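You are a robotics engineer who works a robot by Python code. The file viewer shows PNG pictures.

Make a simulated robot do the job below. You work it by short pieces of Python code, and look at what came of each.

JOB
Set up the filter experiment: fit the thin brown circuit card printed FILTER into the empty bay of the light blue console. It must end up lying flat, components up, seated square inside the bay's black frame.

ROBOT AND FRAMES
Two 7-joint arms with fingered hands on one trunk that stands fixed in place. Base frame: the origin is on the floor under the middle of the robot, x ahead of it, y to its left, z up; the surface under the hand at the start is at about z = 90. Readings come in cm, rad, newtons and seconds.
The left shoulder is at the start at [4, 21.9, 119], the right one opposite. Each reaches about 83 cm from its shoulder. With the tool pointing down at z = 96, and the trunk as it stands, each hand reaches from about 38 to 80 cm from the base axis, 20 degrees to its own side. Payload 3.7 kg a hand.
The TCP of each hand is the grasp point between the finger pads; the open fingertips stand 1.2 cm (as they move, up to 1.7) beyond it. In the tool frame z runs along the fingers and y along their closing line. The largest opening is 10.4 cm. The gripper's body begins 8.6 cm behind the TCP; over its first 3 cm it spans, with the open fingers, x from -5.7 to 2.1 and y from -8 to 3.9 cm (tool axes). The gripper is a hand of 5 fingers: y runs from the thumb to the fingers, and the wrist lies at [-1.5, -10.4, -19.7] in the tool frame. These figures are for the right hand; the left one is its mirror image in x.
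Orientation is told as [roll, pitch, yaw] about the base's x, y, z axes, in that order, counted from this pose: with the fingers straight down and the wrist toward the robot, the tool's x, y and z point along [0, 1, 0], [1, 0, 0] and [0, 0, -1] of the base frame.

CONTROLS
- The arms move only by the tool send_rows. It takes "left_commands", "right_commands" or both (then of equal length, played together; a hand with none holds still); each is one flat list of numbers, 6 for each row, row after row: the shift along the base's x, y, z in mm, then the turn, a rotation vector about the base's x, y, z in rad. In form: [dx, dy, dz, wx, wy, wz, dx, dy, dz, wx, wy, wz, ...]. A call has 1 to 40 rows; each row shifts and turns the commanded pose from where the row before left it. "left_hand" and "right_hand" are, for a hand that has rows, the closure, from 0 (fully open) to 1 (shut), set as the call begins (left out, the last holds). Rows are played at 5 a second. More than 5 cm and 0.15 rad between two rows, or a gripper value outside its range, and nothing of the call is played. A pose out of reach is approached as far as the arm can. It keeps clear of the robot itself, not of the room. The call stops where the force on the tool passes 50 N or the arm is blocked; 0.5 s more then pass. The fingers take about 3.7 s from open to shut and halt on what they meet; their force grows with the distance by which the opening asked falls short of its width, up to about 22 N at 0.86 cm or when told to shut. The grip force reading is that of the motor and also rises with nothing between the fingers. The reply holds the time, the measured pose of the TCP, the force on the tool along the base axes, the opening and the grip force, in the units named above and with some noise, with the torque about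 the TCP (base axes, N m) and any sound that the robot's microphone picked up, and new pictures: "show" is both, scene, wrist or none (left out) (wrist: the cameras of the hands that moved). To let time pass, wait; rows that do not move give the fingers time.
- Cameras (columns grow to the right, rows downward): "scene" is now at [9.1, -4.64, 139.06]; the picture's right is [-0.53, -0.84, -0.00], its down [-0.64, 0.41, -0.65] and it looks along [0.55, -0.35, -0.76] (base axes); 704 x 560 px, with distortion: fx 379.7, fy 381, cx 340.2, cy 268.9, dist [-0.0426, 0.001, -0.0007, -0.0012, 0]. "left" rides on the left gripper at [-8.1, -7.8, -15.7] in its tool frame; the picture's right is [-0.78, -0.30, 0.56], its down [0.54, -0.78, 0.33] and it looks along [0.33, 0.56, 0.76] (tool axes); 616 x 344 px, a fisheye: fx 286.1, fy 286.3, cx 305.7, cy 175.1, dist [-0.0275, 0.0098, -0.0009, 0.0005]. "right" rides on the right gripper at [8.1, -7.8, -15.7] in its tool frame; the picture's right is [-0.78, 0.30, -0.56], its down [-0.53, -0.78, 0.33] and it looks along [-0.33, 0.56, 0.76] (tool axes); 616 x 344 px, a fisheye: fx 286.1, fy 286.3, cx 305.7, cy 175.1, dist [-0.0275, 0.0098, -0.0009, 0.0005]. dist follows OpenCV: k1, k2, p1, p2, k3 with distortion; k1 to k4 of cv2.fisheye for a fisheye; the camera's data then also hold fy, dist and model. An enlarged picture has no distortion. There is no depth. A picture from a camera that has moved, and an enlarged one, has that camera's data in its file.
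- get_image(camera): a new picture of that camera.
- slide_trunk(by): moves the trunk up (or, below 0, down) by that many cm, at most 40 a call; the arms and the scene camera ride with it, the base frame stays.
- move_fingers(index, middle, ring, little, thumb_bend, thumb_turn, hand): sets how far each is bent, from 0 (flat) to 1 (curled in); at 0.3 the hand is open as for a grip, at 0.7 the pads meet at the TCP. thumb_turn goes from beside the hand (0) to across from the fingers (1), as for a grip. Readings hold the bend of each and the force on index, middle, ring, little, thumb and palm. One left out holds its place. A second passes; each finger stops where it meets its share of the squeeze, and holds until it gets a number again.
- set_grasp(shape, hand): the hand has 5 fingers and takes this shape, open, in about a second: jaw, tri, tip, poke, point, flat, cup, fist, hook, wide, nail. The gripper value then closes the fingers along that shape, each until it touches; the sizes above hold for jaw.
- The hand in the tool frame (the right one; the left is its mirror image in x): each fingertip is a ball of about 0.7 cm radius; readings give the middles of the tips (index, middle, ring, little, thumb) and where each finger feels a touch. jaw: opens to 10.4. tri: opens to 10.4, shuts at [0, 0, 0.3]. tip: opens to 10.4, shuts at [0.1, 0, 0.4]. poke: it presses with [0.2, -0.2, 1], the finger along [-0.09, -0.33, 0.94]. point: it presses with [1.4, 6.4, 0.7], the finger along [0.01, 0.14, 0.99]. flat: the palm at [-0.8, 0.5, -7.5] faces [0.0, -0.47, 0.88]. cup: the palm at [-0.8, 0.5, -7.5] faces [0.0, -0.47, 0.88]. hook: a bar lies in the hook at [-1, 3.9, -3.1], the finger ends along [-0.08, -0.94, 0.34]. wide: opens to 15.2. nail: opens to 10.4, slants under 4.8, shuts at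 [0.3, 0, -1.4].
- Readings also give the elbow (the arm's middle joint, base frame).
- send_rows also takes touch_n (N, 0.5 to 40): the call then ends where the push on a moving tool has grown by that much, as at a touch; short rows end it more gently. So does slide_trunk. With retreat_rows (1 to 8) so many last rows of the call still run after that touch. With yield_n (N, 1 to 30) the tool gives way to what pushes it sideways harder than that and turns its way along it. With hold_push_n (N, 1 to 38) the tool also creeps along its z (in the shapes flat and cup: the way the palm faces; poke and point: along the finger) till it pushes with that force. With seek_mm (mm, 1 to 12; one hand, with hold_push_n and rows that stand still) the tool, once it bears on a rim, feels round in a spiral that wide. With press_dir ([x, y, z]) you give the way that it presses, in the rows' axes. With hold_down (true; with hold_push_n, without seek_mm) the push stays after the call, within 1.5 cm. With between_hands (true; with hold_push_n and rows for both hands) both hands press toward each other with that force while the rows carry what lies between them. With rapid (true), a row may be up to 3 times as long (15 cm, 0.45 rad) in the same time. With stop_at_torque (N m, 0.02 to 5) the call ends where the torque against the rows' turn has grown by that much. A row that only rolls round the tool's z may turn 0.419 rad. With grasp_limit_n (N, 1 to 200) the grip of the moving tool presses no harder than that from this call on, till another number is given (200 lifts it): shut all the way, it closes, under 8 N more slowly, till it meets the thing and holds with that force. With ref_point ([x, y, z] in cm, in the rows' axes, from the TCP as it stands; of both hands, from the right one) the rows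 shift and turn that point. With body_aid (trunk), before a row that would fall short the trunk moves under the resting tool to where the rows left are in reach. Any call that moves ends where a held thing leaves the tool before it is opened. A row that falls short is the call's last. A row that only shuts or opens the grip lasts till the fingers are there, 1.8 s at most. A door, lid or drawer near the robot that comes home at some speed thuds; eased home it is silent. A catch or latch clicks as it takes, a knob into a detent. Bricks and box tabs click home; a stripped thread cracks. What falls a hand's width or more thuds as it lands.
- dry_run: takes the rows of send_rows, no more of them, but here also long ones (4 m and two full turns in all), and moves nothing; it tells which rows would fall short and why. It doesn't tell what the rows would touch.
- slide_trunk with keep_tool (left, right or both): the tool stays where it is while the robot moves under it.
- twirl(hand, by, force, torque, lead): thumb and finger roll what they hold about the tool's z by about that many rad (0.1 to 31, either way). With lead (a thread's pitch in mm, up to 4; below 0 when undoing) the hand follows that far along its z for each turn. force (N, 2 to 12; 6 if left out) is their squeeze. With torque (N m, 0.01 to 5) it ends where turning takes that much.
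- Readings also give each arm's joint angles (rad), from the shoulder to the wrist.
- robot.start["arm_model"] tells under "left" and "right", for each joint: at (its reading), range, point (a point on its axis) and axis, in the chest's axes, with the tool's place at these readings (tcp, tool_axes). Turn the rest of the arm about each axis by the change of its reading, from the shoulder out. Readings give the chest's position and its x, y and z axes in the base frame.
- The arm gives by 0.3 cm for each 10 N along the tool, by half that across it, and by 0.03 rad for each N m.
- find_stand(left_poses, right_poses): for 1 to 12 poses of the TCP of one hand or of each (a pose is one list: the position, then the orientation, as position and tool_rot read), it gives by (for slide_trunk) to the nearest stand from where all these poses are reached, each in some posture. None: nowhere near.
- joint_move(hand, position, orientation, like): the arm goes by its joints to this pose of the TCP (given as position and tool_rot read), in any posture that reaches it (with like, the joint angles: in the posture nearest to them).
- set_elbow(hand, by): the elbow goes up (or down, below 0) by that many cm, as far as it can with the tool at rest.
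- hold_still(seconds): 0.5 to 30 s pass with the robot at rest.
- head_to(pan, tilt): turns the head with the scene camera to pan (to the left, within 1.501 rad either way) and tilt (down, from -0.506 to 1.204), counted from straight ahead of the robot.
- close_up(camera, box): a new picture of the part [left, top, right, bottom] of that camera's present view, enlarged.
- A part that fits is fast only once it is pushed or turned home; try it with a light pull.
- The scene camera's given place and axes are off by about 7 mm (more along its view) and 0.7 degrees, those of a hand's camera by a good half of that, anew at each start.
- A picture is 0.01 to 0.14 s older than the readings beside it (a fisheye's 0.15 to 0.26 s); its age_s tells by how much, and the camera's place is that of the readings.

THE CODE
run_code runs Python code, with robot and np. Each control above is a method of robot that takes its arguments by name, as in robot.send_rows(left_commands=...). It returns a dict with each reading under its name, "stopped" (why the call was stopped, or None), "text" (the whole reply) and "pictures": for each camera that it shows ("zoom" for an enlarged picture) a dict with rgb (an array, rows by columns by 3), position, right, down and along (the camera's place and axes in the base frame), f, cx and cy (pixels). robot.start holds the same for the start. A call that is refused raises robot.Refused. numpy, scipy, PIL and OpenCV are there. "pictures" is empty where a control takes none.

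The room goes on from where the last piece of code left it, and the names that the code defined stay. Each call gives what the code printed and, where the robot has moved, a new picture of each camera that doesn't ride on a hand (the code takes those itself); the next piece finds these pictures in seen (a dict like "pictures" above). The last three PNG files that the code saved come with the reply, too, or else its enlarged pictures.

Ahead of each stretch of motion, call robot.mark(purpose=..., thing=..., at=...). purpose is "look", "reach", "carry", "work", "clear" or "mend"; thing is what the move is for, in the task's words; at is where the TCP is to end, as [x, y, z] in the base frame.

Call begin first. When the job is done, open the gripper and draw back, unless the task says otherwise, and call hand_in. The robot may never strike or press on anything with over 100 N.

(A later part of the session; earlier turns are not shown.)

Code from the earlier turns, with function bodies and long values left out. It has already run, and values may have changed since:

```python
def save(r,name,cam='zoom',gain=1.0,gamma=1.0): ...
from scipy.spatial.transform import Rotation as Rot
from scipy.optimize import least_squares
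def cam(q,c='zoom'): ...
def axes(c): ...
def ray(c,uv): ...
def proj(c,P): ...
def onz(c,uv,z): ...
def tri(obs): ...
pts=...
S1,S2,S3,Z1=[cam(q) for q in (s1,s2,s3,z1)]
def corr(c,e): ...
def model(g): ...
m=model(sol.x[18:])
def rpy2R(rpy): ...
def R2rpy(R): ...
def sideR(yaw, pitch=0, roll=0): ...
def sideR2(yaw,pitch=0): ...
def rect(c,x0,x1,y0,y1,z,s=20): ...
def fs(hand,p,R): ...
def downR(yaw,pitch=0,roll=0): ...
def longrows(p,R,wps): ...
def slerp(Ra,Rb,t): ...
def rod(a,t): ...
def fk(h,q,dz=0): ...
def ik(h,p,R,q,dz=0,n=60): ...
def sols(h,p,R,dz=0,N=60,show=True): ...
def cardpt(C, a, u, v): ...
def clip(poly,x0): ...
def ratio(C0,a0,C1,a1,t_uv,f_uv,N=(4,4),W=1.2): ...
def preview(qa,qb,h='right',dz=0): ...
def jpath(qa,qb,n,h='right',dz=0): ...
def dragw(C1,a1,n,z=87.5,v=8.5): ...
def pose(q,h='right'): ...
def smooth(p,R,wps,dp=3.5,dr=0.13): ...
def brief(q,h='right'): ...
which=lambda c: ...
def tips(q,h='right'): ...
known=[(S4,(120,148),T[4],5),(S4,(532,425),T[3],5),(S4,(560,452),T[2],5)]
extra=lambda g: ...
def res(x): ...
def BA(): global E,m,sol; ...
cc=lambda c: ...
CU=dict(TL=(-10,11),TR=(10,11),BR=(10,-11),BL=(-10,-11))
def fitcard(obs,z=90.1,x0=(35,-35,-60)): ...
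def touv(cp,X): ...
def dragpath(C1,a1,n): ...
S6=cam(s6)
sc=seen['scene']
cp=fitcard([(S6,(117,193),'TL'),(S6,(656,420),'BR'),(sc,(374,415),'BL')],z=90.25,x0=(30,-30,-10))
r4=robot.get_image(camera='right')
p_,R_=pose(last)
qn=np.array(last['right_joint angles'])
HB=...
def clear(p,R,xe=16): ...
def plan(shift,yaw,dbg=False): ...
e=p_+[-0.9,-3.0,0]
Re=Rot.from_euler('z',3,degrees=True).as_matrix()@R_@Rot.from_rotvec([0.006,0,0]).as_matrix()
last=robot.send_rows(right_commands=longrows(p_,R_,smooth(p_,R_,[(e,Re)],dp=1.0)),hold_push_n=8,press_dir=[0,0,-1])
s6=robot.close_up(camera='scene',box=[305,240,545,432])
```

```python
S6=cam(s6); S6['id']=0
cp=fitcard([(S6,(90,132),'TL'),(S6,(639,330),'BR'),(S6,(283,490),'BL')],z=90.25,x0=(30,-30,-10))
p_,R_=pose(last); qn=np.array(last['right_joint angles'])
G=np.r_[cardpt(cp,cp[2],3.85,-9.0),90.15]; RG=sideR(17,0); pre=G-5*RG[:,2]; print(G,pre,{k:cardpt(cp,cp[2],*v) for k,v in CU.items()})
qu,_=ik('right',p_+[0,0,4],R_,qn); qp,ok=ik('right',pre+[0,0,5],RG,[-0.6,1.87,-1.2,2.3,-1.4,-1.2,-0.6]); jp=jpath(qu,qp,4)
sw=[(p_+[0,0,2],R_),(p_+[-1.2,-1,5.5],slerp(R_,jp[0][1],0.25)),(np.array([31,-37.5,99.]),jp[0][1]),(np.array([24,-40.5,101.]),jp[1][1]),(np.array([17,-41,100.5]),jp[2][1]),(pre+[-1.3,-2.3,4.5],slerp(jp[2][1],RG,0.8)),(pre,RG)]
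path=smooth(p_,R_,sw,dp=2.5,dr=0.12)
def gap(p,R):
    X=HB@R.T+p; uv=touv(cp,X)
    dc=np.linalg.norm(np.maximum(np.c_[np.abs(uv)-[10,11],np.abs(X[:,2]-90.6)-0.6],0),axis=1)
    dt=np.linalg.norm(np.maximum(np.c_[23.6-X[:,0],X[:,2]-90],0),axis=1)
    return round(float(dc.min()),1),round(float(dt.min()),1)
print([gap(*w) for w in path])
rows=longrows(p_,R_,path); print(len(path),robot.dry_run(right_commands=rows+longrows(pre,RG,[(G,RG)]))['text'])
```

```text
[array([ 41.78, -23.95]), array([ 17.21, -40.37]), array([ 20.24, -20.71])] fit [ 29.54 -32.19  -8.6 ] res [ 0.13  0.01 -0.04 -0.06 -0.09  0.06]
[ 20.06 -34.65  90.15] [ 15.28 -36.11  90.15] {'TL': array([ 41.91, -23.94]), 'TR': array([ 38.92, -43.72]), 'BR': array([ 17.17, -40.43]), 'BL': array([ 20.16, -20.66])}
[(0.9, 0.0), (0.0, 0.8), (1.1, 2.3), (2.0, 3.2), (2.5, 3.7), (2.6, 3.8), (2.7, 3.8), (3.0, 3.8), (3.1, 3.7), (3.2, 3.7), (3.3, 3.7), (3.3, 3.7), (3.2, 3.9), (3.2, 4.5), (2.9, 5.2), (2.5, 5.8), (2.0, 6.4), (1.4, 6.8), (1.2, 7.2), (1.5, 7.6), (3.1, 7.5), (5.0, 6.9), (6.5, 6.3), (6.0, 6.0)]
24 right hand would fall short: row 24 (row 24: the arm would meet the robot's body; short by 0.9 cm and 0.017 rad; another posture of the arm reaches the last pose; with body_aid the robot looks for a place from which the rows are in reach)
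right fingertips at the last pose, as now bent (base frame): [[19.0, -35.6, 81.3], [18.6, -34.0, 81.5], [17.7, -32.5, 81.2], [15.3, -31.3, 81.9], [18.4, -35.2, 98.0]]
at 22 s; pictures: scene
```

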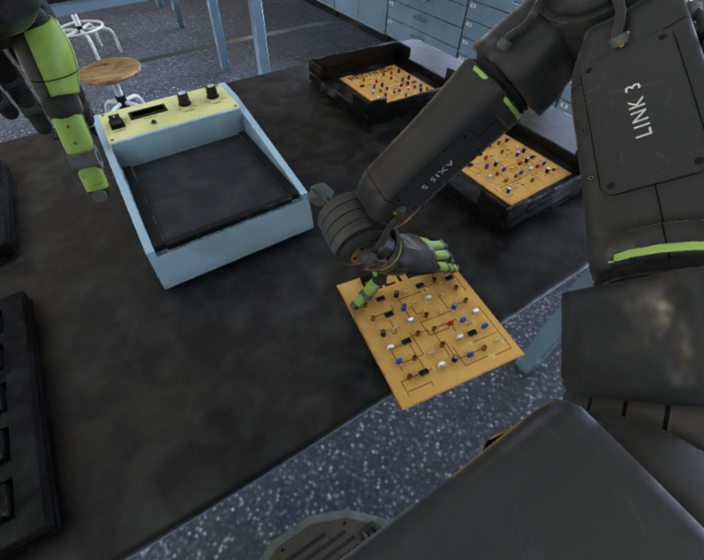

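```python
Rp=sideR(22,0); pre=G-4.2*Rp[:,2]+[0,-0.5,0]
up=p_+[-0.2,-0.2,3]
sw=[(np.array([31.5,-37.5,99.]),jp[0][1]),(np.array([24,-40.5,101.]),jp[1][1]),(np.array([16.5,-41.5,100.5]),jp[2][1]),(np.array([13.7,-39.6,95]),slerp(jp[2][1],Rp,0.8)),(pre,Rp)]
path=smooth(up,R_,sw,dp=2.5,dr=0.12); print([gap(*w) for w in path])
d=robot.dry_run(right_commands=longrows(p_,R_,[(up,R_)]+path+[(G,RG)])); print(d['text'])
if d['text'].startswith('every') and min(gap(*w)[0] for w in path[2:])>1:
    robot.mark(purpose='clear',thing='FILTER circuit card',at=[float(v) for v in up])
    last=robot.send_rows(right_commands=longrows(p_,R_,[(p_+[0,0,1],R_),(up,R_)]))
    robot.mark(purpose='reach',thing='FILTER circuit card',at=[float(v) for v in G])
    p_,R_=pose(last)
    last=robot.send_rows(right_commands=longrows(p_,R_,path),right_hand=0.7,show='wrist'); brief(last); print(tips(last))
    save(last,'w.png','right',gamma=0.7)
    s6=robot.close_up(camera='scene',box=[325,240,565,432]); save(s6,'s6.png',gamma=0.7)
```

```text
[(0.2, 1.4), (0.8, 2.0), (1.5, 2.7), (2.1, 3.3), (2.5, 3.7), (2.9, 3.9), (3.1, 4.0), (3.2, 3.9), (3.2, 3.8), (3.3, 3.7), (3.3, 3.8), (3.4, 4.5), (3.3, 5.3), (3.1, 6.1), (2.6, 6.7), (2.1, 7.1), (2.0, 7.6), (2.1, 7.9), (3.4, 7.5), (5.2, 6.4), (6.5, 5.5), (6.0, 5.0)]
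every row is in reach
right fingertips at the last pose, as now bent (base frame): [[19.0, -35.6, 81.4], [18.6, -34.0, 81.5], [17.7, -32.4, 81.3], [15.2, -31.3, 81.9], [18.4, -35.2, 98.1]]
t 28.8 stopped None
   right_position [16.12, -36.89, 90.26]
   right_tool_rot [0.88, 1.568, -1.879]
   right_force [-0.2, -0.3, 1.0]
   right_ft_torque [-0.01, -0.02, -0.03]
   right_gripper_width 4.6
   right_grip_force 0.1
   right_shape wide
   right_bend [0.53, 0.53, 0.52, 0.53, 0.53, 1.0]
   right_finger forces [0.0, 0.1, 0.0, 0.0, 0.0, 0.0]
   right_fingertips [[0.57, 2.95, 0.44], [-1.16, 2.96, 0.37], [-2.86, 3.11, 0.02], [-4.18, 3.2, -1.2], [-0.05, -3.12, 0.26]]
   right_joint angles [-0.901, -0.138, 1.162, 2.309, -1.499, 1.405, -1.283]
   right_elbow [-20.45, -19.55, 98.4]
  other: {"right joints allow a turn about the tool's z of": [4.887, -0.175]} [-0.05, -0.12, 118.83]
[[ 16.74 -37.26  87.31]
 [ 16.03 -35.68  87.3 ]
 [ 15.07 -34.24  87.14]
 [ 13.44 -33.47  87.05]
 [ 16.35 -36.74  93.38]]
at 29 s; pictures: scene, w.png, s6.png
```

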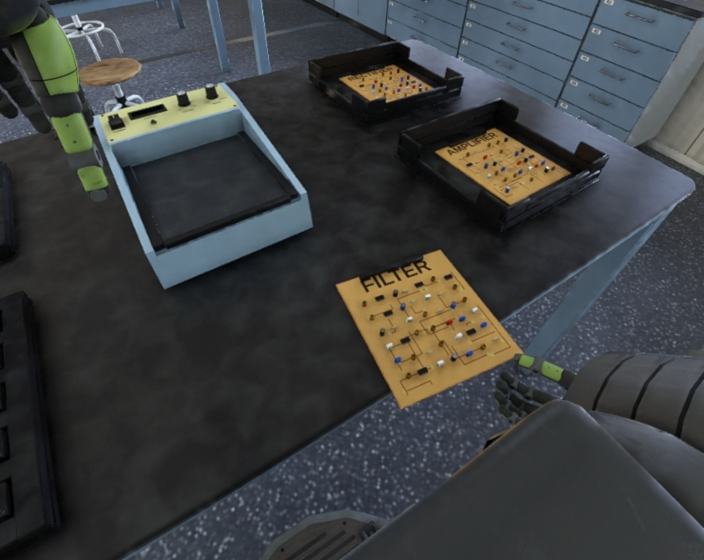

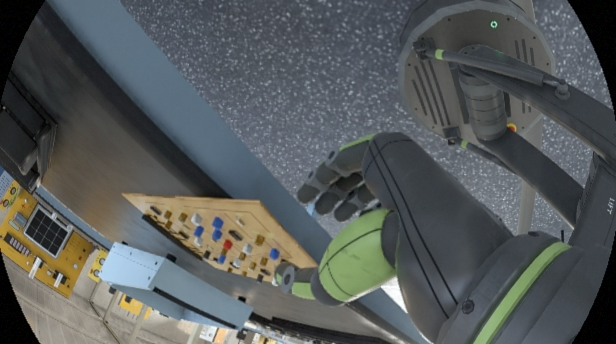

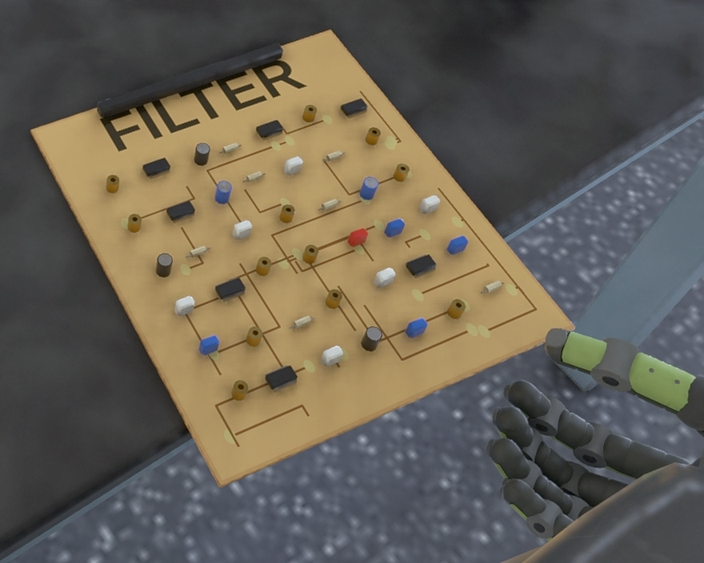

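```python
H2=last; S7=cam(s6); S7['id']=0
r5=robot.close_up(camera='right',box=[110,150,370,310]); save(r5,'r5.png',gamma=0.7)
r6=robot.close_up(camera='right',box=[92,232,262,335]); save(r6,'r6.png',gamma=0.7)
R5,R6=cam(r5),cam(r6); R5['id']=R6['id']=1
p_,R_=pose(last); qn=np.array(last['right_joint angles'])
print(proj(cc(S7),tips(last)), proj(cc(R5),tips(last)))
print(proj(cc(R5),[np.r_[cardpt(cp,cp[2],*CU[k]),90.25] for k in('TR','BR')]))
print({k:proj(cc(R6),m[k])[0].round(0) for k in('fl_bot','fr_bot','fl_top','fr_top','bar_l','bar_r')})
for pit in (0,-15):
    w=[(G,RG),(G+[2,-1,4],sideR(19,pit*.7)),([32,-35,100],sideR(23,pit)),([42,-30,104],sideR(25,pit)),([49,-18,104],sideR(25,pit)),([51,-17.5,99],sideR(25,0)),([55,-17.5,98],sideR(25,0))]
    print(robot.dry_run(right_commands=longrows(p_,R_,w))['text'])
```

```text
[[518.5  391.22]
 [507.17 418.97]
 [500.35 451.69]
 [514.43 489.44]
 [562.19 346.05]] [[482.08 202.84]
 [515.62 223.33]
 [552.07 238.16]
 [595.19 244.83]
 [446.87 354.8 ]]
[[ 80.36 209.44]
 [398.82 219.71]]
{'fl_bot': array([588., 302.]), 'fr_bot': array([357., 186.]), 'fl_top': array([548., 375.]), 'fr_top': array([288., 278.]), 'bar_l': array([525., 366.]), 'bar_r': array([325., 291.])}
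right hand would fall short: row 3 (row 3: joint 4 at its end (1 is at the shoulder); short by 4.8 cm and 0.017 rad; another posture of the arm reaches the last pose; with body_aid the robot looks for a place from which the rows are in reach)
right fingertips at the last pose, as now bent (base frame): [[55.5, -17.9, 95.1], [54.8, -16.3, 95.2], [53.7, -15.0, 95.0], [52.0, -14.2, 94.9], [55.2, -17.4, 101.2]]
every row is in reach
right fingertips at the last pose, as now bent (base frame): [[55.5, -17.9, 95.1], [54.8, -16.3, 95.2], [53.7, -15.0, 95.0], [52.0, -14.2, 94.9], [55.2, -17.4, 101.2]]
at 29 s; pictures: scene, r5.png, r6.png
```

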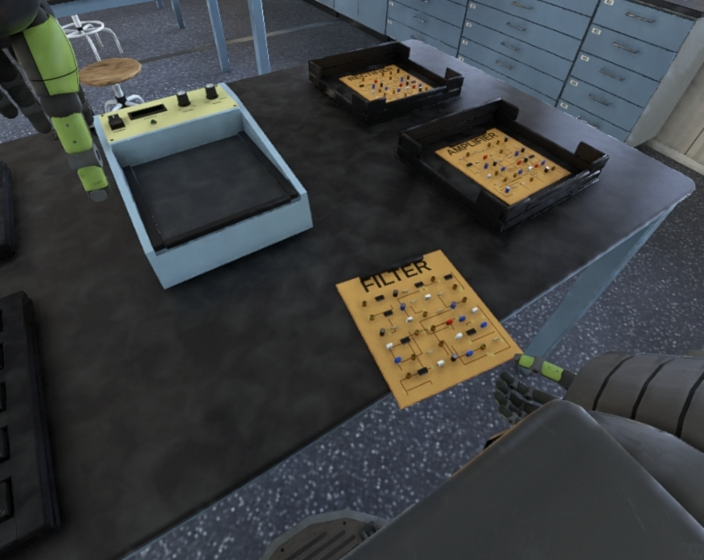

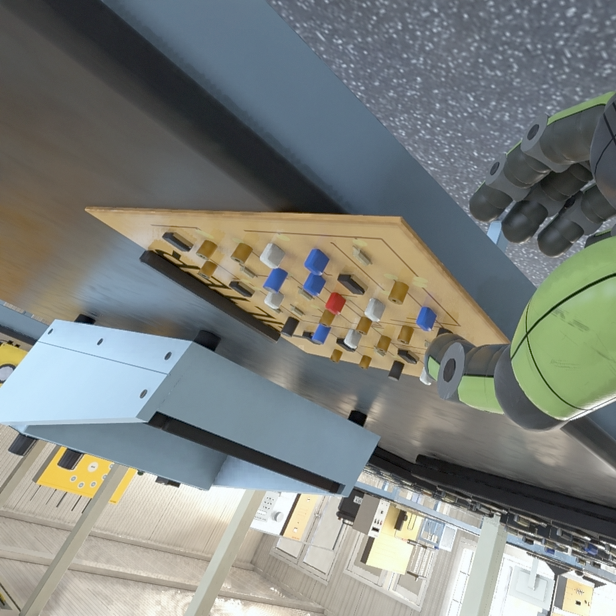

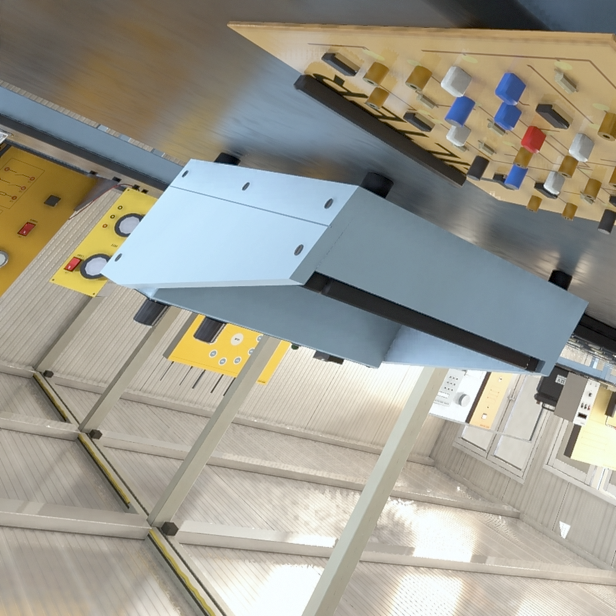

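```python
for k,uv in dict(fl_bot=(588,302),fr_bot=(359,185),fl_top=(548,376),fr_top=(290,280)).items(): pts[k]+=[(R6,uv)]
T=tips(last); known+=[(S7,(518,394),T[0],2),(S7,(507,420),T[1],2),(S7,(501,452),T[2],2),(S7,(516,492),T[3],2),(S7,(561,345),T[4],2)]
extra=lambda g:[(g[2]-90.2)/0.05]
BA()
cp=fitcard([(S7,(30,130),'TL'),(S7,(330,29),'TR'),(S7,(221,485),'BL'),(S7,(576,326),'BR')],z=90.25,x0=(30,-30,-10))
print(tri([(cc(S7),(330,29)),(cc(R5),(85,210))]),tri([(cc(S7),(576,326)),(cc(R5),(398,221))]))
G=np.r_[cardpt(cp,cp[2],3.85,-9.0),90.18]; RG=sideR(16,-2); print(G)
path=smooth(p_,R_,[(G,RG)],dp=1.2)
d=robot.dry_run(right_commands=longrows(p_,R_,path)); print(d['text'])
if d['text'].startswith('every') and np.linalg.norm(G-[20.06,-34.65,90.18])<0.4:
    robot.mark(purpose='reach',thing='FILTER circuit card',at=[float(v) for v in G])
    last=robot.send_rows(right_commands=longrows(p_,R_,path),right_hand=0.83); brief(last); print(tips(last),touv(cp,tips(last)))
    r5=robot.close_up(camera='right',box=[200,130,400,320]); save(r5,'r5.png',gamma=0.7)
    s6=robot.close_up(camera='scene',box=[420,305,560,417]); save(s6,'s6.png',gamma=0.7)
```

```text
32.9405448617879 [[-0.31  0.    0.68]
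 [ 0.14 -0.38 -0.44]
 [ 0.14 -0.13 -0.72]] [[-0.08 -0.01 -0.48]
 [ 0.07 -0.24  0.23]
 [ 0.16  0.25 -0.32]]
[('cx', 33.781, 0.039), ('cy', -34.358, 0.034), ('cz', 90.154, 0.043), ('ca', -1.278, 0.002), ('cw', 19.842, 0.067), ('cd', 21.908, 0.073), ('ox', 54.217, 0.128), ('oy', -13.606, 0.064), ('oa', 0.0, 0.002), ('W', 26.526, 0.094), ('zb', 91.577, 0.075), ('xt', 1.378, 0.081), ('zt', 98.355, 0.066), ('sx1', 26.579, 0.383), ('sw', 22.872, 0.167), ('sz1', 103.313, 0.221), ('sx2', 36.782, 0.487), ('sz2', 103.36, 0.24), ('bx', 24.738, 0.388), ('bw', 20.693, 0.171), ('bz', 98.743, 0.258), ('fx', 1.627, 0.159), ('fw', 20.675, 0.125), ('fz', 98.286, 0.171)]
c_TL [ 46.44 -41.99  90.15]
c_TR [ 27.44 -47.71  90.15]
c_BR [ 21.12 -26.73  90.15]
c_BL [ 40.12 -21.01  90.15]
fl_bot [54.21 -0.34 91.58]
fr_bot [ 54.22 -26.87  91.58]
fl_top [55.59 -0.34 98.35]
fr_top [ 55.6  -26.87  98.35]
sc1 [ 80.79  -2.17 103.31]
sc2 [ 80.8  -25.04 103.31]
sc3 [ 91.   -25.04 103.36]
sc4 [ 91.    -2.16 103.36]
bay_bl [78.95 -3.26 98.74]
bay_br [ 78.96 -23.95  98.74]
bar_l [55.84 -3.27 98.29]
bar_r [ 55.85 -23.94  98.29]
[ 0.5 -0.1  0.2  0.2 -0.   0.2 -0.3  0.3 -0.6 -0.6  0.3 -1.   1.4 -0.5  0.3  1.6 -0.  -0.5  0.6 -0.7  0.7 -0.6 -0.5 -0.2  0.8 -0.2 -0.1  0.1 -0.1
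  0.   0.1 -0.6  0.1 -0.2 -0.5  1.1 -0.6 -0.3 -0.2  0.1 -0.5  0.8 -0.9 -0.7 -0.2  0.6 -0.6 -0.6  0.3  0.2 -0.2  0.2 -0.4  0.3  0.6  0.7 -0.8 -0.5
  0.5 -0.   0.2  0.2 -0.  -0.3  0.2 -0.2 -0.3  0.1  0.3 -0.4 -0.1  0.5  0.3 -0.3  0.  -0.3  0.   0.1 -0.4  0.  -0.4 -0.1  0.1 -0.2 -0.5  0.3 -0.8
 -0.2 -0.2  0.1  0.3 -0.3  0.2  0.6  1.   0.6  0.9 -0.7  0.4  2.2 -0.8 -0.7  0.8  1.  -0.7 -1.   1.5 -0.7 -0.8 -0.1  0.4 -1.1  0.2 -0.9 -0.  -0.1
 -0.4  0.3 -0.9 -0.8  0.5  1.  -0.9 -0.6  0.   1.4 -0.2 -0.  -1.   0.5 -1.5 -1.8  0.3 -0.9  0.9  0.6 -0.5 -2.9  0.6  1.  -1.2]
[array([ 41.8 , -23.99]), array([ 38.83, -43.69]), array([ 20.26, -20.76]), array([ 17.23, -40.45])] fit [ 29.53 -32.22  -8.59] res [ 0.1   0.02  0.08 -0.07 -0.11  0.07 -0.07 -0.02]
(array([ 38.78, -43.61,  90.24]), [0.07, 0.07]) (array([ 17.18, -40.4 ,  90.25]), [0.06, 0.06])
[ 20.05 -34.68  90.18]
every row is in reach
right fingertips at the last pose, as now bent (base frame): [[20.6, -35.1, 87.3], [20.1, -33.5, 87.4], [19.3, -32.0, 87.2], [17.7, -30.9, 87.1], [20.1, -34.6, 93.4]]
t 30.4 stopped None
   right_position [19.87, -34.67, 90.21]
   right_tool_rot [-3.032, 1.539, 0.388]
   right_force [-0.4, 0.5, -0.3]
   right_ft_torque [0.01, 0.0, 0.03]
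   right_gripper_width 2.64
   right_grip_force 0.1
   right_shape wide
   right_bend [0.6, 0.6, 0.6, 0.6, 0.6, 1.0]
   right_finger forces [0.0, 0.0, 0.1, 0.1, 0.0, 0.0]
   right_fingertips [[0.61, 1.98, 0.38], [-1.08, 1.94, 0.39], [-2.8, 1.97, -0.02], [-4.2, 2.13, -1.2], [0.02, -2.1, 0.39]]
   right_joint angles [-0.988, -0.134, 0.934, 2.412, -1.616, 1.11, -1.157]
   right_elbow [-21.75, -19.32, 100.68]
  other: {"right joints allow a turn about the tool's z of": [4.712, -0.175]} [-0.05, -0.11, 118.85]
[[ 20.46 -35.13  88.24]
 [ 20.01 -33.5   88.29]
 [ 19.14 -31.96  88.25]
 [ 17.62 -30.94  88.06]
 [ 20.19 -34.61  92.32]] [[  4.23  -8.53]
 [  2.69  -9.22]
 [  1.29 -10.31]
 [  0.51 -11.96]
 [  3.75  -8.88]]
at 30 s; pictures: scene, r5.png, s6.png
```

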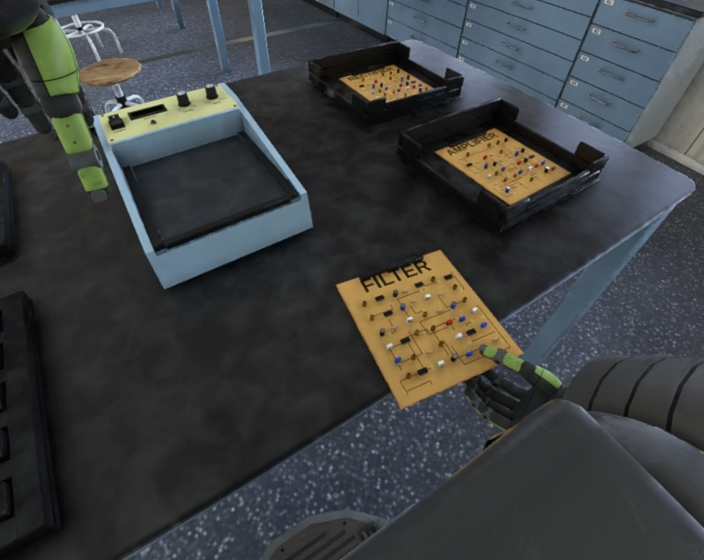

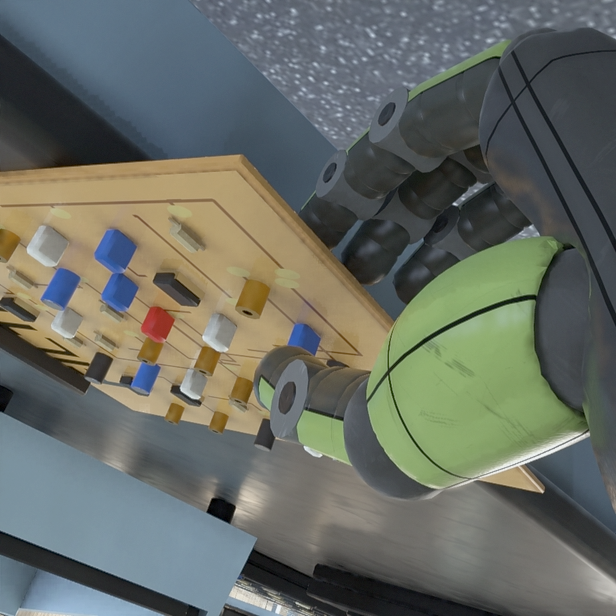

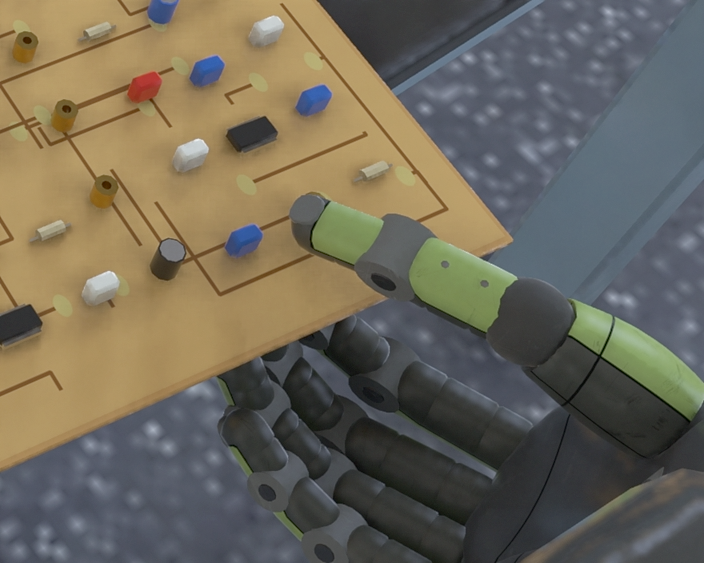

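```python
last=robot.send_rows(right_commands=[0.5,0,-0.6,0,0,0]+[0.]*6*6,right_hand=1.0); brief(last); print(tips(last),touv(cp,tips(last)))
r5=robot.close_up(camera='right',box=[130,110,420,330]); save(r5,'r5.png',gamma=0.7)
s6=robot.close_up(camera='scene',box=[325,240,565,432]); save(s6,'s6.png',gamma=0.7)
```

```text
t 32.9 stopped None
   right_position [19.84, -34.61, 90.01]
   right_tool_rot [-3.064, 1.54, 0.357]
   right_force [-0.2, -0.4, 0.8]
   right_mean force [-0.01, 0.11, 0.12]
   right_ft_torque [-0.12, -0.01, -0.05]
   right_gripper_width 0.0
   right_grip_force 22.0
   right_shape wide
   right_bend [0.7, 0.71, 0.71, 0.72, 0.69, 1.0]
   right_finger forces [11.8, 5.7, 3.5, 0.0, 19.9, 0.1]
   right_fingertips [[0.87, 0.36, 0.41], [-1.07, 0.49, 0.32], [-2.65, 0.47, 0.11], [-4.31, 0.19, -1.14], [0.28, -0.7, 0.24]]
   right_touch [[0.9, -0.07, 0.45], [-1.1, -0.01, 0.29], [-2.71, -0.01, 0.13], None, [0.16, -0.31, 0.21]]
   right_joint angles [-1.002, -0.122, 0.918, 2.41, -1.616, 1.087, -1.155]
   right_elbow [-21.99, -19.5, 100.86]
  other: {'left_mean force': [0.03, 0.04, -0.09], "right joints allow a turn about the tool's z of": [4.712, -0.175]} [-0.04, -0.11, 118.88]
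[[ 20.48 -35.33  89.66]
 [ 19.87 -33.49  89.53]
 [ 19.23 -32.03  89.55]
 [ 17.56 -30.78  89.8 ]
 [ 20.13 -34.82  90.72]] [[  4.42  -8.48]
 [  2.69  -9.36]
 [  1.35 -10.21]
 [  0.36 -12.05]
 [  3.97  -8.91]]
at 33 s; pictures: scene, r5.png, s6.png
```

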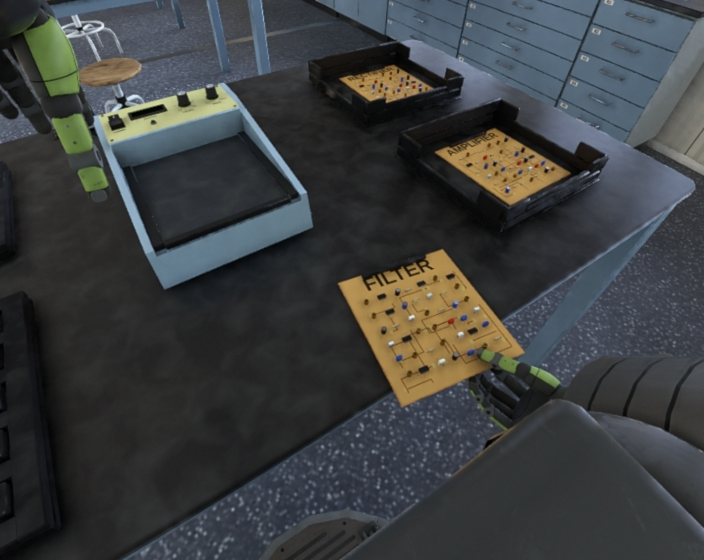

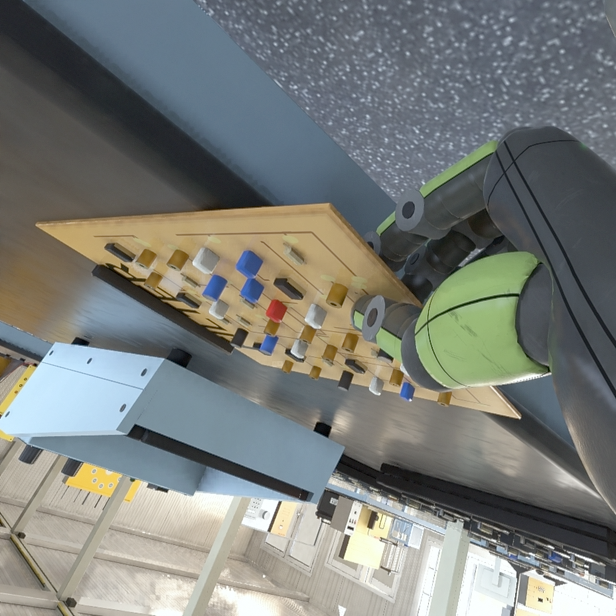

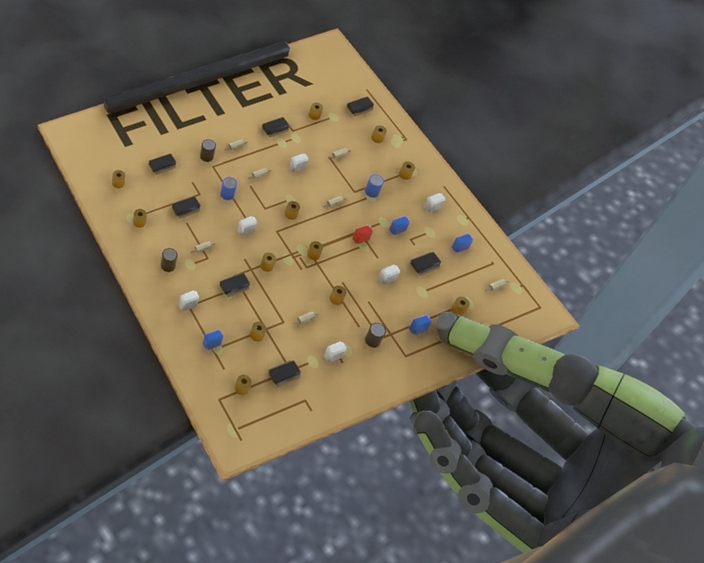

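```python
p_,R_=pose(last)
tgt=np.array([22,-37.5,96.]); Rt=sideR(22,-10)
path=smooth(p_,R_,[(p_+[0.2,-0.5,2],sideR(17,-5)),(tgt,Rt)],dp=1.0)
d=robot.dry_run(right_commands=longrows(p_,R_,path+[([32,-36,100],sideR(24,-12)),([42,-30,104],sideR(25,-12)),([49,-18,104],sideR(25,-12)),([52,-17.5,99],sideR(25,0))])); print(d['text'])
if d['text'].startswith('every'):
    robot.mark(purpose='carry',thing='FILTER circuit card',at=[53,-17.5,99])
    last=robot.send_rows(right_commands=longrows(p_,R_,path)); brief(last)
    r5=robot.close_up(camera='right',box=[110,90,420,330]); save(r5,'r5.png',gamma=0.7)
    s6=robot.close_up(camera='scene',box=[315,170,585,385]); save(s6,'s6.png',gamma=0.7)
```

```text
every row is in reach
right fingertips at the last pose, as now bent (base frame): [[52.9, -18.2, 98.8], [52.0, -16.5, 98.7], [51.1, -15.1, 98.7], [49.3, -14.2, 99.0], [52.4, -17.7, 99.9]]
t 35.9 stopped None
   right_position [22.13, -37.57, 96.24]
   right_tool_rot [-3.12, 1.398, 0.402]
   right_force [0.1, -0.4, -2.3]
   right_ft_torque [-0.07, 0.21, -0.01]
   right_gripper_width 0.0
   right_grip_force 21.8
   right_shape wide
   right_bend [0.7, 0.71, 0.71, 0.72, 0.7, 1.0]
   right_finger forces [15.2, 5.4, 0.9, 0.0, 19.9, 0.0]
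   right_fingertips [[0.43, 0.64, 0.38], [-1.15, 0.47, 0.28], [-2.77, 0.19, -0.04], [-4.31, 0.19, -1.14], [-0.05, -0.72, 0.19]]
   right_touch [[0.39, 0.17, 0.59], [-0.99, -0.03, 0.59], [-2.51, -0.38, 0.1], None, [-0.08, -0.22, 0.16]]
   right_joint angles [-0.99, 0.094, 1.052, 2.354, -1.323, 1.108, -1.145]
   right_elbow [-21.87, -26.41, 100.73]
  other: {"right joints allow a turn about the tool's z of": [4.712, -0.524]} [-0.02, -0.16, 118.87]
at 36 s; pictures: scene, r5.png, s6.png
```

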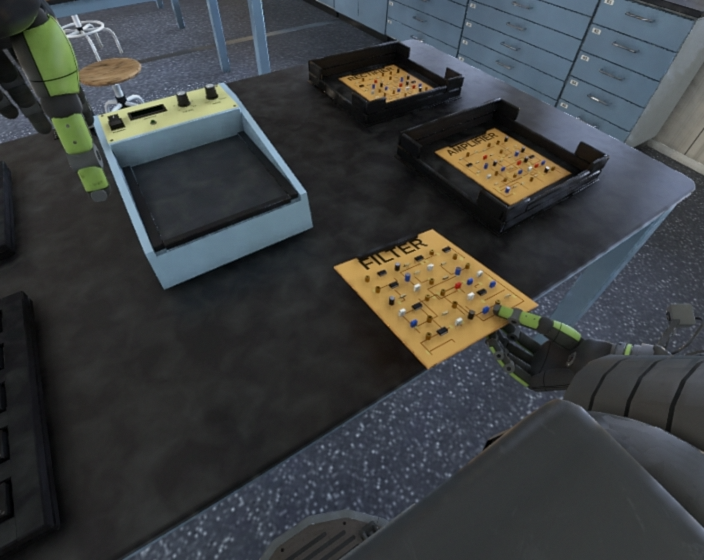

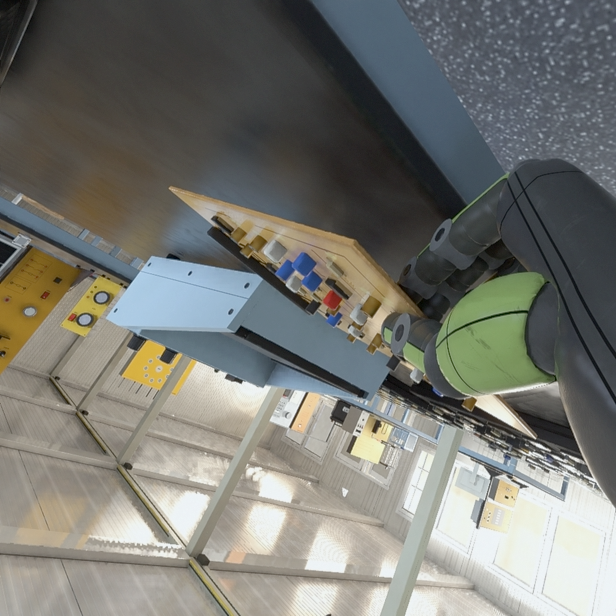

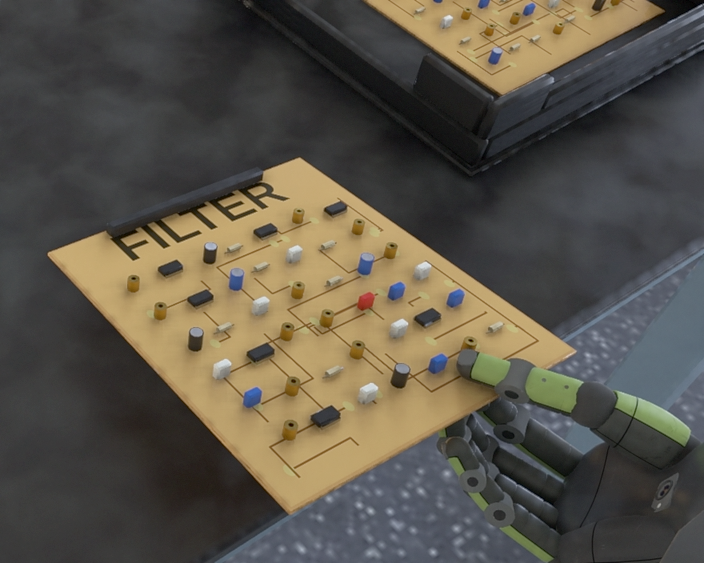

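```python
CX={k:np.array([v[1]*0.996,-v[0]*0.994,0.]) for k,v in CU.items()}  # card frame: x up, y left
def fit6(obs,x0):
    f=lambda x:np.concatenate([proj(cc(c),x[:3]+Rot.from_euler('xyz',x[3:],degrees=True).apply(CX[k]))[0]-uv for c,uv,k in obs])
    s_=least_squares(f,x0); x=s_.x; Rc=Rot.from_euler('xyz',x[3:],degrees=True).as_matrix()
    print('card',x,'res',s_.fun.round(1)); print({k:(x[:3]+Rc@v).round(2) for k,v in CX.items()}); return x[:3],Rc
def ids(*a):
    out=[]
    for q,i in a:
        c=cam(q); c['id']=i; out.append(c)
    return out
S,Rw=ids((s6,0),(r5,1))
pc,Rc=fit6([(S,(47,254),'TL'),(S,(300,157),'TR'),(S,(577,352),'BR'),(S,(290,511),'BL'),(Rw,(169,189),'TR'),(Rw,(352,246),'BR'),(Rw,(535,437),'BL')],[31,-34,94,0,15,-3])
p_,R_=pose(last); print('tips in card',(tips(last)-pc)@Rc,'tool in card',Rot.from_matrix(Rc.T@R_@sideR(0).T).as_euler('xyz',degrees=True))
```

```text
card [ 31.2  -33.74  95.37   4.5    9.31  -0.78] res [ 0.2 -1.7 -0.8 -0.6  0.1 -2.3 -0.4  1.1  0.4 -2.3  0.7  0.1  1.7  0.4]
{'TL': array([ 42.27, -23.98,  94.37]), 'TR': array([ 41.75, -43.79,  92.83]), 'BR': array([ 20.12, -43.5 ,  96.37]), 'BL': array([ 20.65, -23.69,  97.91])}
tips in card [[ -8.34  -4.23  -0.73]
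 [ -9.08  -2.83  -0.81]
 [-10.06  -1.47  -0.84]
 [-11.6   -0.5   -1.36]
 [ -9.11  -3.86   0.44]] tool in card [ -7.84 -16.63  24.78]
at 36 s; pictures: none, as the robot has not moved
```

```python
Tc=(R_.T@(pc-p_),R_.T@Rc)
b1=robot.close_up(camera='scene',box=[195,100,312,193]); save(b1,'b1.png',gain=1.6,gamma=0.6)
b2=robot.close_up(camera='left',box=[375,10,445,70]); save(b2,'b2.png',gain=1.6,gamma=0.7)
b3=robot.close_up(camera='left',box=[440,75,505,135]); save(b3,'b3.png',gain=1.6,gamma=0.7)
```

```text
at 36 s; pictures: b1.png, b2.png, b3.png
```

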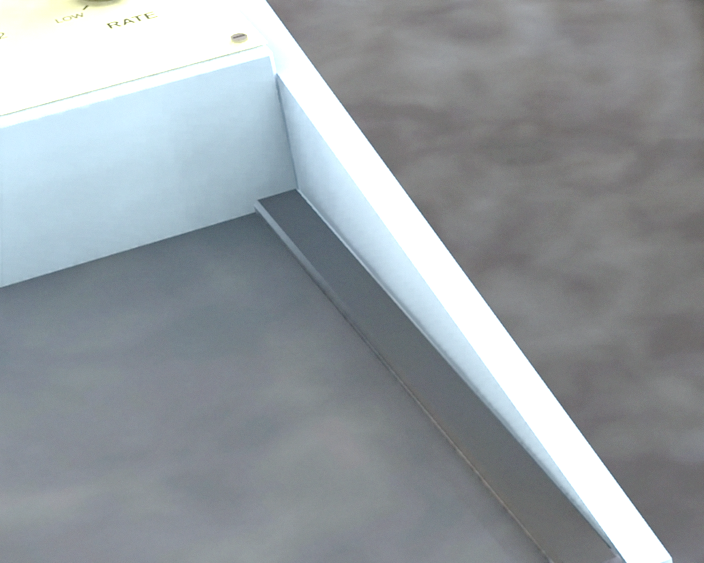

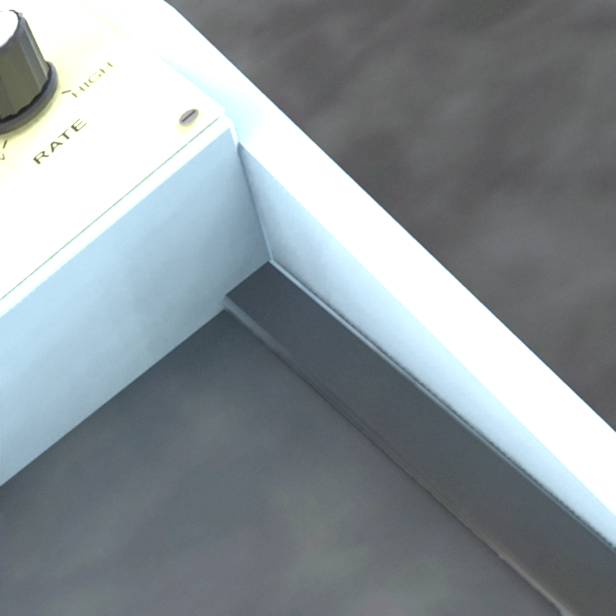

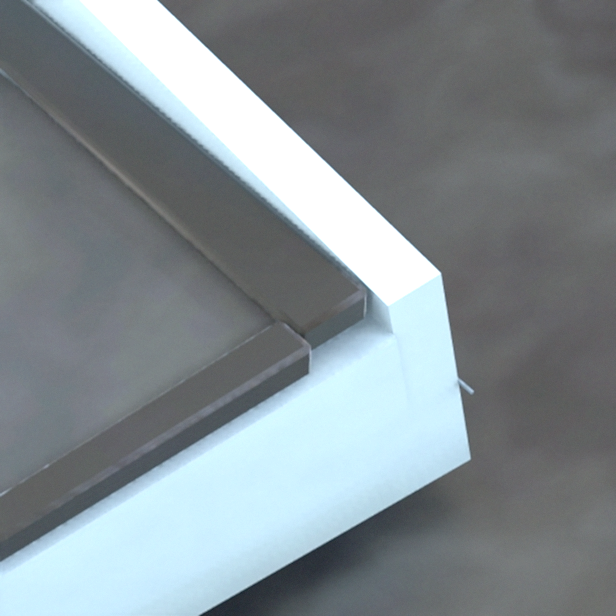

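```python
b4=robot.close_up(camera='scene',box=[100,135,217,228]); save(b4,'b4.png',gain=1.6,gamma=0.6)
b5=robot.close_up(camera='left',box=[300,65,370,125]); save(b5,'b5.png',gain=1.6,gamma=0.7)
b6=robot.close_up(camera='left',box=[335,145,405,210]); save(b6,'b6.png',gain=1.6,gamma=0.7)
```

```text
at 36 s; pictures: b4.png, b5.png, b6.png
```

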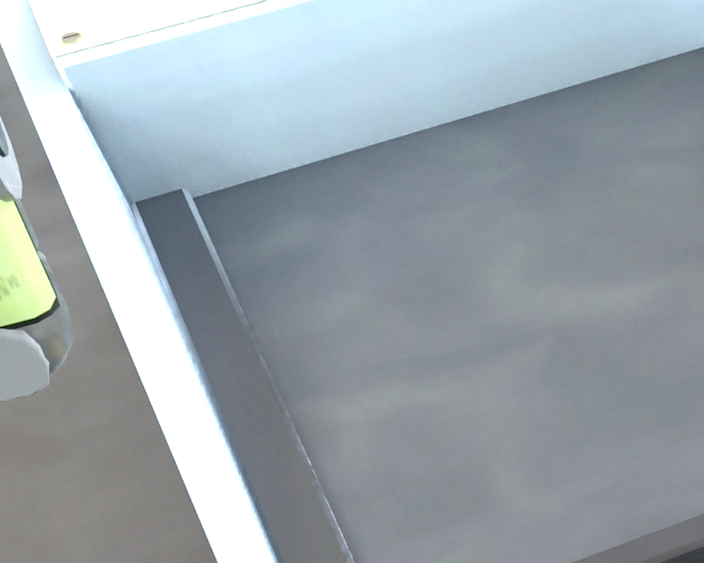

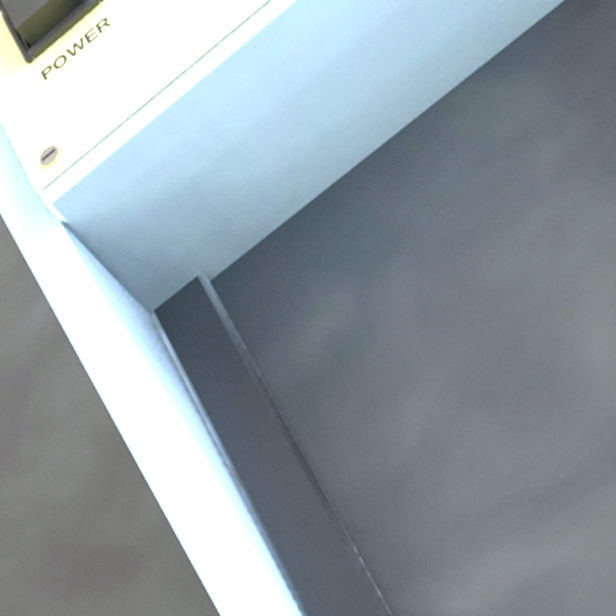

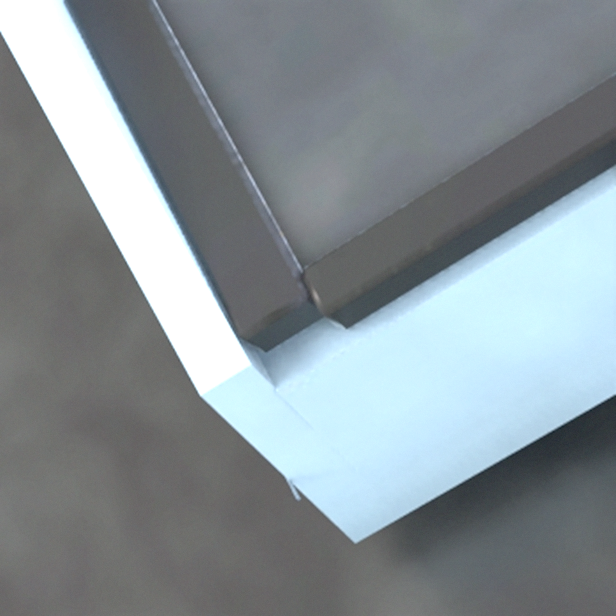

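```python
B1,B2,B3,B4,B5,B6=ids((b1,0),(b2,2),(b3,2),(b4,0),(b5,2),(b6,2))
def T3(*o): return tri([(cc(c),uv) for c,uv in o])
print('floor back right',T3((B1,(256,211)),(B2,(224,309))))
print('rail top back right',T3((B1,(257,200)),(B2,(226,296))))
print('rail outer back right',T3((B1,(297,189)),(B2,(269,262))))
print('floor back left',T3((B4,(192,198)),(B5,(210,280))))
print('rail top back left',T3((B4,(183,189)),(B5,(199,276))))
print('wall top right',T3((B1,(270,56)),(B2,(230,126))))
print('screw R',T3((B1,(239,38)),(B2,(189,117))),'screw L',T3((B4,(71,38)),(B5,(49,156))))
print('bar inner right',T3((S2,(436,271)),(B3,(281,321))))
print('bar front bottom right',T3((S2,(457,320)),(B3,(309,374))))
print('bar inner left',T3((S1,(234,222)),(B6,(304,268))))
print('bar front bottom left',T3((S1,(259,274)),(B6,(346,328))))
print('fr_top',T3((S2,(552,260)),(B3,(442,272))),'fl_top',T3((S1,(123,299)),(B6,(201,396))))
print('fr_bot',T3((S2,(590,467)),(B3,(471,459))),'fl_bot',T3((S1,(238,508)),(B6,(356,543))))
```

```text
floor back right (array([ 78.79, -23.82,  98.6 ]), [0.04, 0.04])
rail top back right (array([ 78.74, -23.94,  98.99]), [0.07, 0.07])
rail outer back right (array([ 78.79, -25.35,  98.95]), [0.05, 0.05])
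floor back left (array([79.28, -3.3 , 98.23]), [0.09, 0.09])
rail top back left (array([79.16, -3.18, 98.67]), [0.09, 0.09])
wall top right (array([ 78.97, -25.43, 103.43]), [0.07, 0.07])
screw R (array([ 80.  , -24.86, 103.74]), [0.07, 0.07]) screw L (array([ 80.38,  -2.23, 103.47]), [0.09, 0.09])
bar inner right (array([ 56.43, -23.8 ,  98.8 ]), [0.09, 0.09])
bar front bottom right (array([ 55.31, -23.73,  97.87]), [0.05, 0.05])
bar inner left (array([56.63, -3.35, 98.56]), [0.07, 0.07])
bar front bottom left (array([55.46, -3.37, 97.71]), [0.07, 0.07])
fr_top (array([ 55.37, -26.8 ,  98.63]), [0.05, 0.05]) fl_top (array([55.43, -0.37, 98.54]), [0.07, 0.07])
fr_bot (array([ 53.84, -26.77,  92.  ]), [0.05, 0.05]) fl_bot (array([53.94, -0.39, 91.85]), [0.07, 0.07])
at 36 s; pictures: none, as the robot has not moved
```

```python
def Reul(r,p,y): return Rot.from_euler('xyz',[r,p,y],degrees=True).as_matrix()
def hand_for(far,Rcard,Tc):
    pcn=np.array(far,float)-Rcard@[10.96,0,0]; Rh=Rcard@Tc[1].T; return pcn-Rh@Tc[0],Rh
def side_angles(R): return Rot.from_matrix(R@sideR(0).T).as_euler('xyz',degrees=True)
YB=-13.58
hv=hand_for([70.5,YB,100.3],Reul(0,8,0),Tc); print(hv[0],side_angles(hv[1]))
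w=[hand_for([52,-33,100.5],Reul(2,5,0),Tc),hand_for([61,-27,103.3],Reul(0,5,0),Tc),hand_for([67.5,-17,103.3],Reul(0,6,0),Tc),hand_for([69.8,YB-0.3,101.8],Reul(0,7.5,0),Tc),hv]
for x in w: print(x[0],side_angles(x[1]))
path=smooth(p_,R_,w,dp=1.6)
def ctop(X):
    x,y=X[:,0],X[:,1]; z=np.full(len(X),90.)
    ins=(x>53.8)&(y>-27.1)&(y<-0.1); z[ins]=98.5
    wall=ins&((y<-25.2)|(y>-2)); z[wall]=98.5+np.clip(x[wall]-55.5,0,99)*(102.8-98.5)/23.5
    return z
gr=np.array([[x,y,-0.25] for x in np.linspace(-11,11,23) for y in np.linspace(-10,10,41)])
for a_,b_ in path:
    X=(gr@Tc[1].T+Tc[0])@b_.T+a_; Hh=np.array([[x,y,z] for x in(-5.8,2.4) for y,z in((1.5,1.1),(4.5,-4),(4.5,-9),(3.9,-12))])@b_.T+a_
    print(a_.round(1),round((X[:,2]-ctop(X)).min(),1),round((Hh[:,2]-ctop(Hh)).min(),1),end=' | ')
print()
for yw,pt in((25,30),(25,15),(10,25),(35,30)):
    tail=[([52.7,-17.4,98.6],sideR(25,0)),([48.5,-17,98],sideR(25,8)),([47.5,-14.2,96.5],sideR(yw,pt)),([55,-14.2,96.5],sideR(yw,pt))]
    print(len(path),yw,pt,robot.dry_run(right_commands=longrows(p_,R_,path+tail))['text'].split('\n')[0])
```

```text
[ 50.66 -17.57 102.8 ] [-4.45 -9.34 24.02]
[ 32.04 -36.98 101.82] [ -3.83 -12.89  23.67]
[ 41.06 -30.99 104.75] [ -5.7  -12.08  24.25]
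[ 47.58 -20.99 105.1 ] [ -5.28 -11.17  24.16]
[ 49.94 -17.87 104.12] [-4.66 -9.8  24.05]
[ 50.66 -17.57 102.8 ] [-4.45 -9.34 24.02]
[ 22.7 -37.6  96.6] 3.0 0.6 | [ 23.6 -37.7  97.2] 3.8 1.1 | [ 24.9 -37.7  98. ] 4.8 1.8 | [ 26.3 -37.8  98.8] 5.9 2.4 | [ 27.6 -37.7  99.5] 6.9 3.0 | [ 28.9 -37.6 100.3] 7.9 3.7 | [ 30.3 -37.4 101. ] 8.8 4.2 | [ 31.7 -37.1 101.6] 9.7 4.8 | [ 33.  -36.6 102.2] 10.4 5.3 | [ 34.3 -36.1 102.8] 2.9 5.8 | [ 35.6 -35.4 103.2] 3.3 6.3 | [ 36.9 -34.6 103.7] 3.4 6.7 | [ 38.1 -33.7 104. ] 3.5 7.1 | [ 39.3 -32.8 104.3] 3.5 7.5 | [ 40.4 -31.7 104.6] 3.5 7.7 | [ 41.4 -30.6 104.8] 3.5 8.0 | [ 42.4 -29.4 105. ] 3.5 8.1 | [ 43.3 -28.2 105.1] 3.4 8.2 | [ 44.1 -26.9 105.1] 3.3 8.3 | [ 44.9 -25.6 105.2] 3.2 8.3 | [ 45.7 -24.2 105.2] 3.0 8.3 | [ 46.4 -22.9 105.1] 2.8 8.4 | [ 47.2 -21.6 105.1] 2.5 8.4 | [ 48.  -20.3 105.1] 2.2 8.5 | [ 48.9 -19.  104.9] 4.1 8.4 | [ 49.8 -18.  104.3] 3.2 7.9 | [ 50.4 -17.6 103.3] 2.2 7.0 | [ 50.7 -17.6 102.8] 1.5 6.5 | 
28 25 30 every row is in reach
28 25 15 every row is in reach
28 10 25 every row is in reach
28 35 30 every row is in reach
at 36 s; pictures: scene
```

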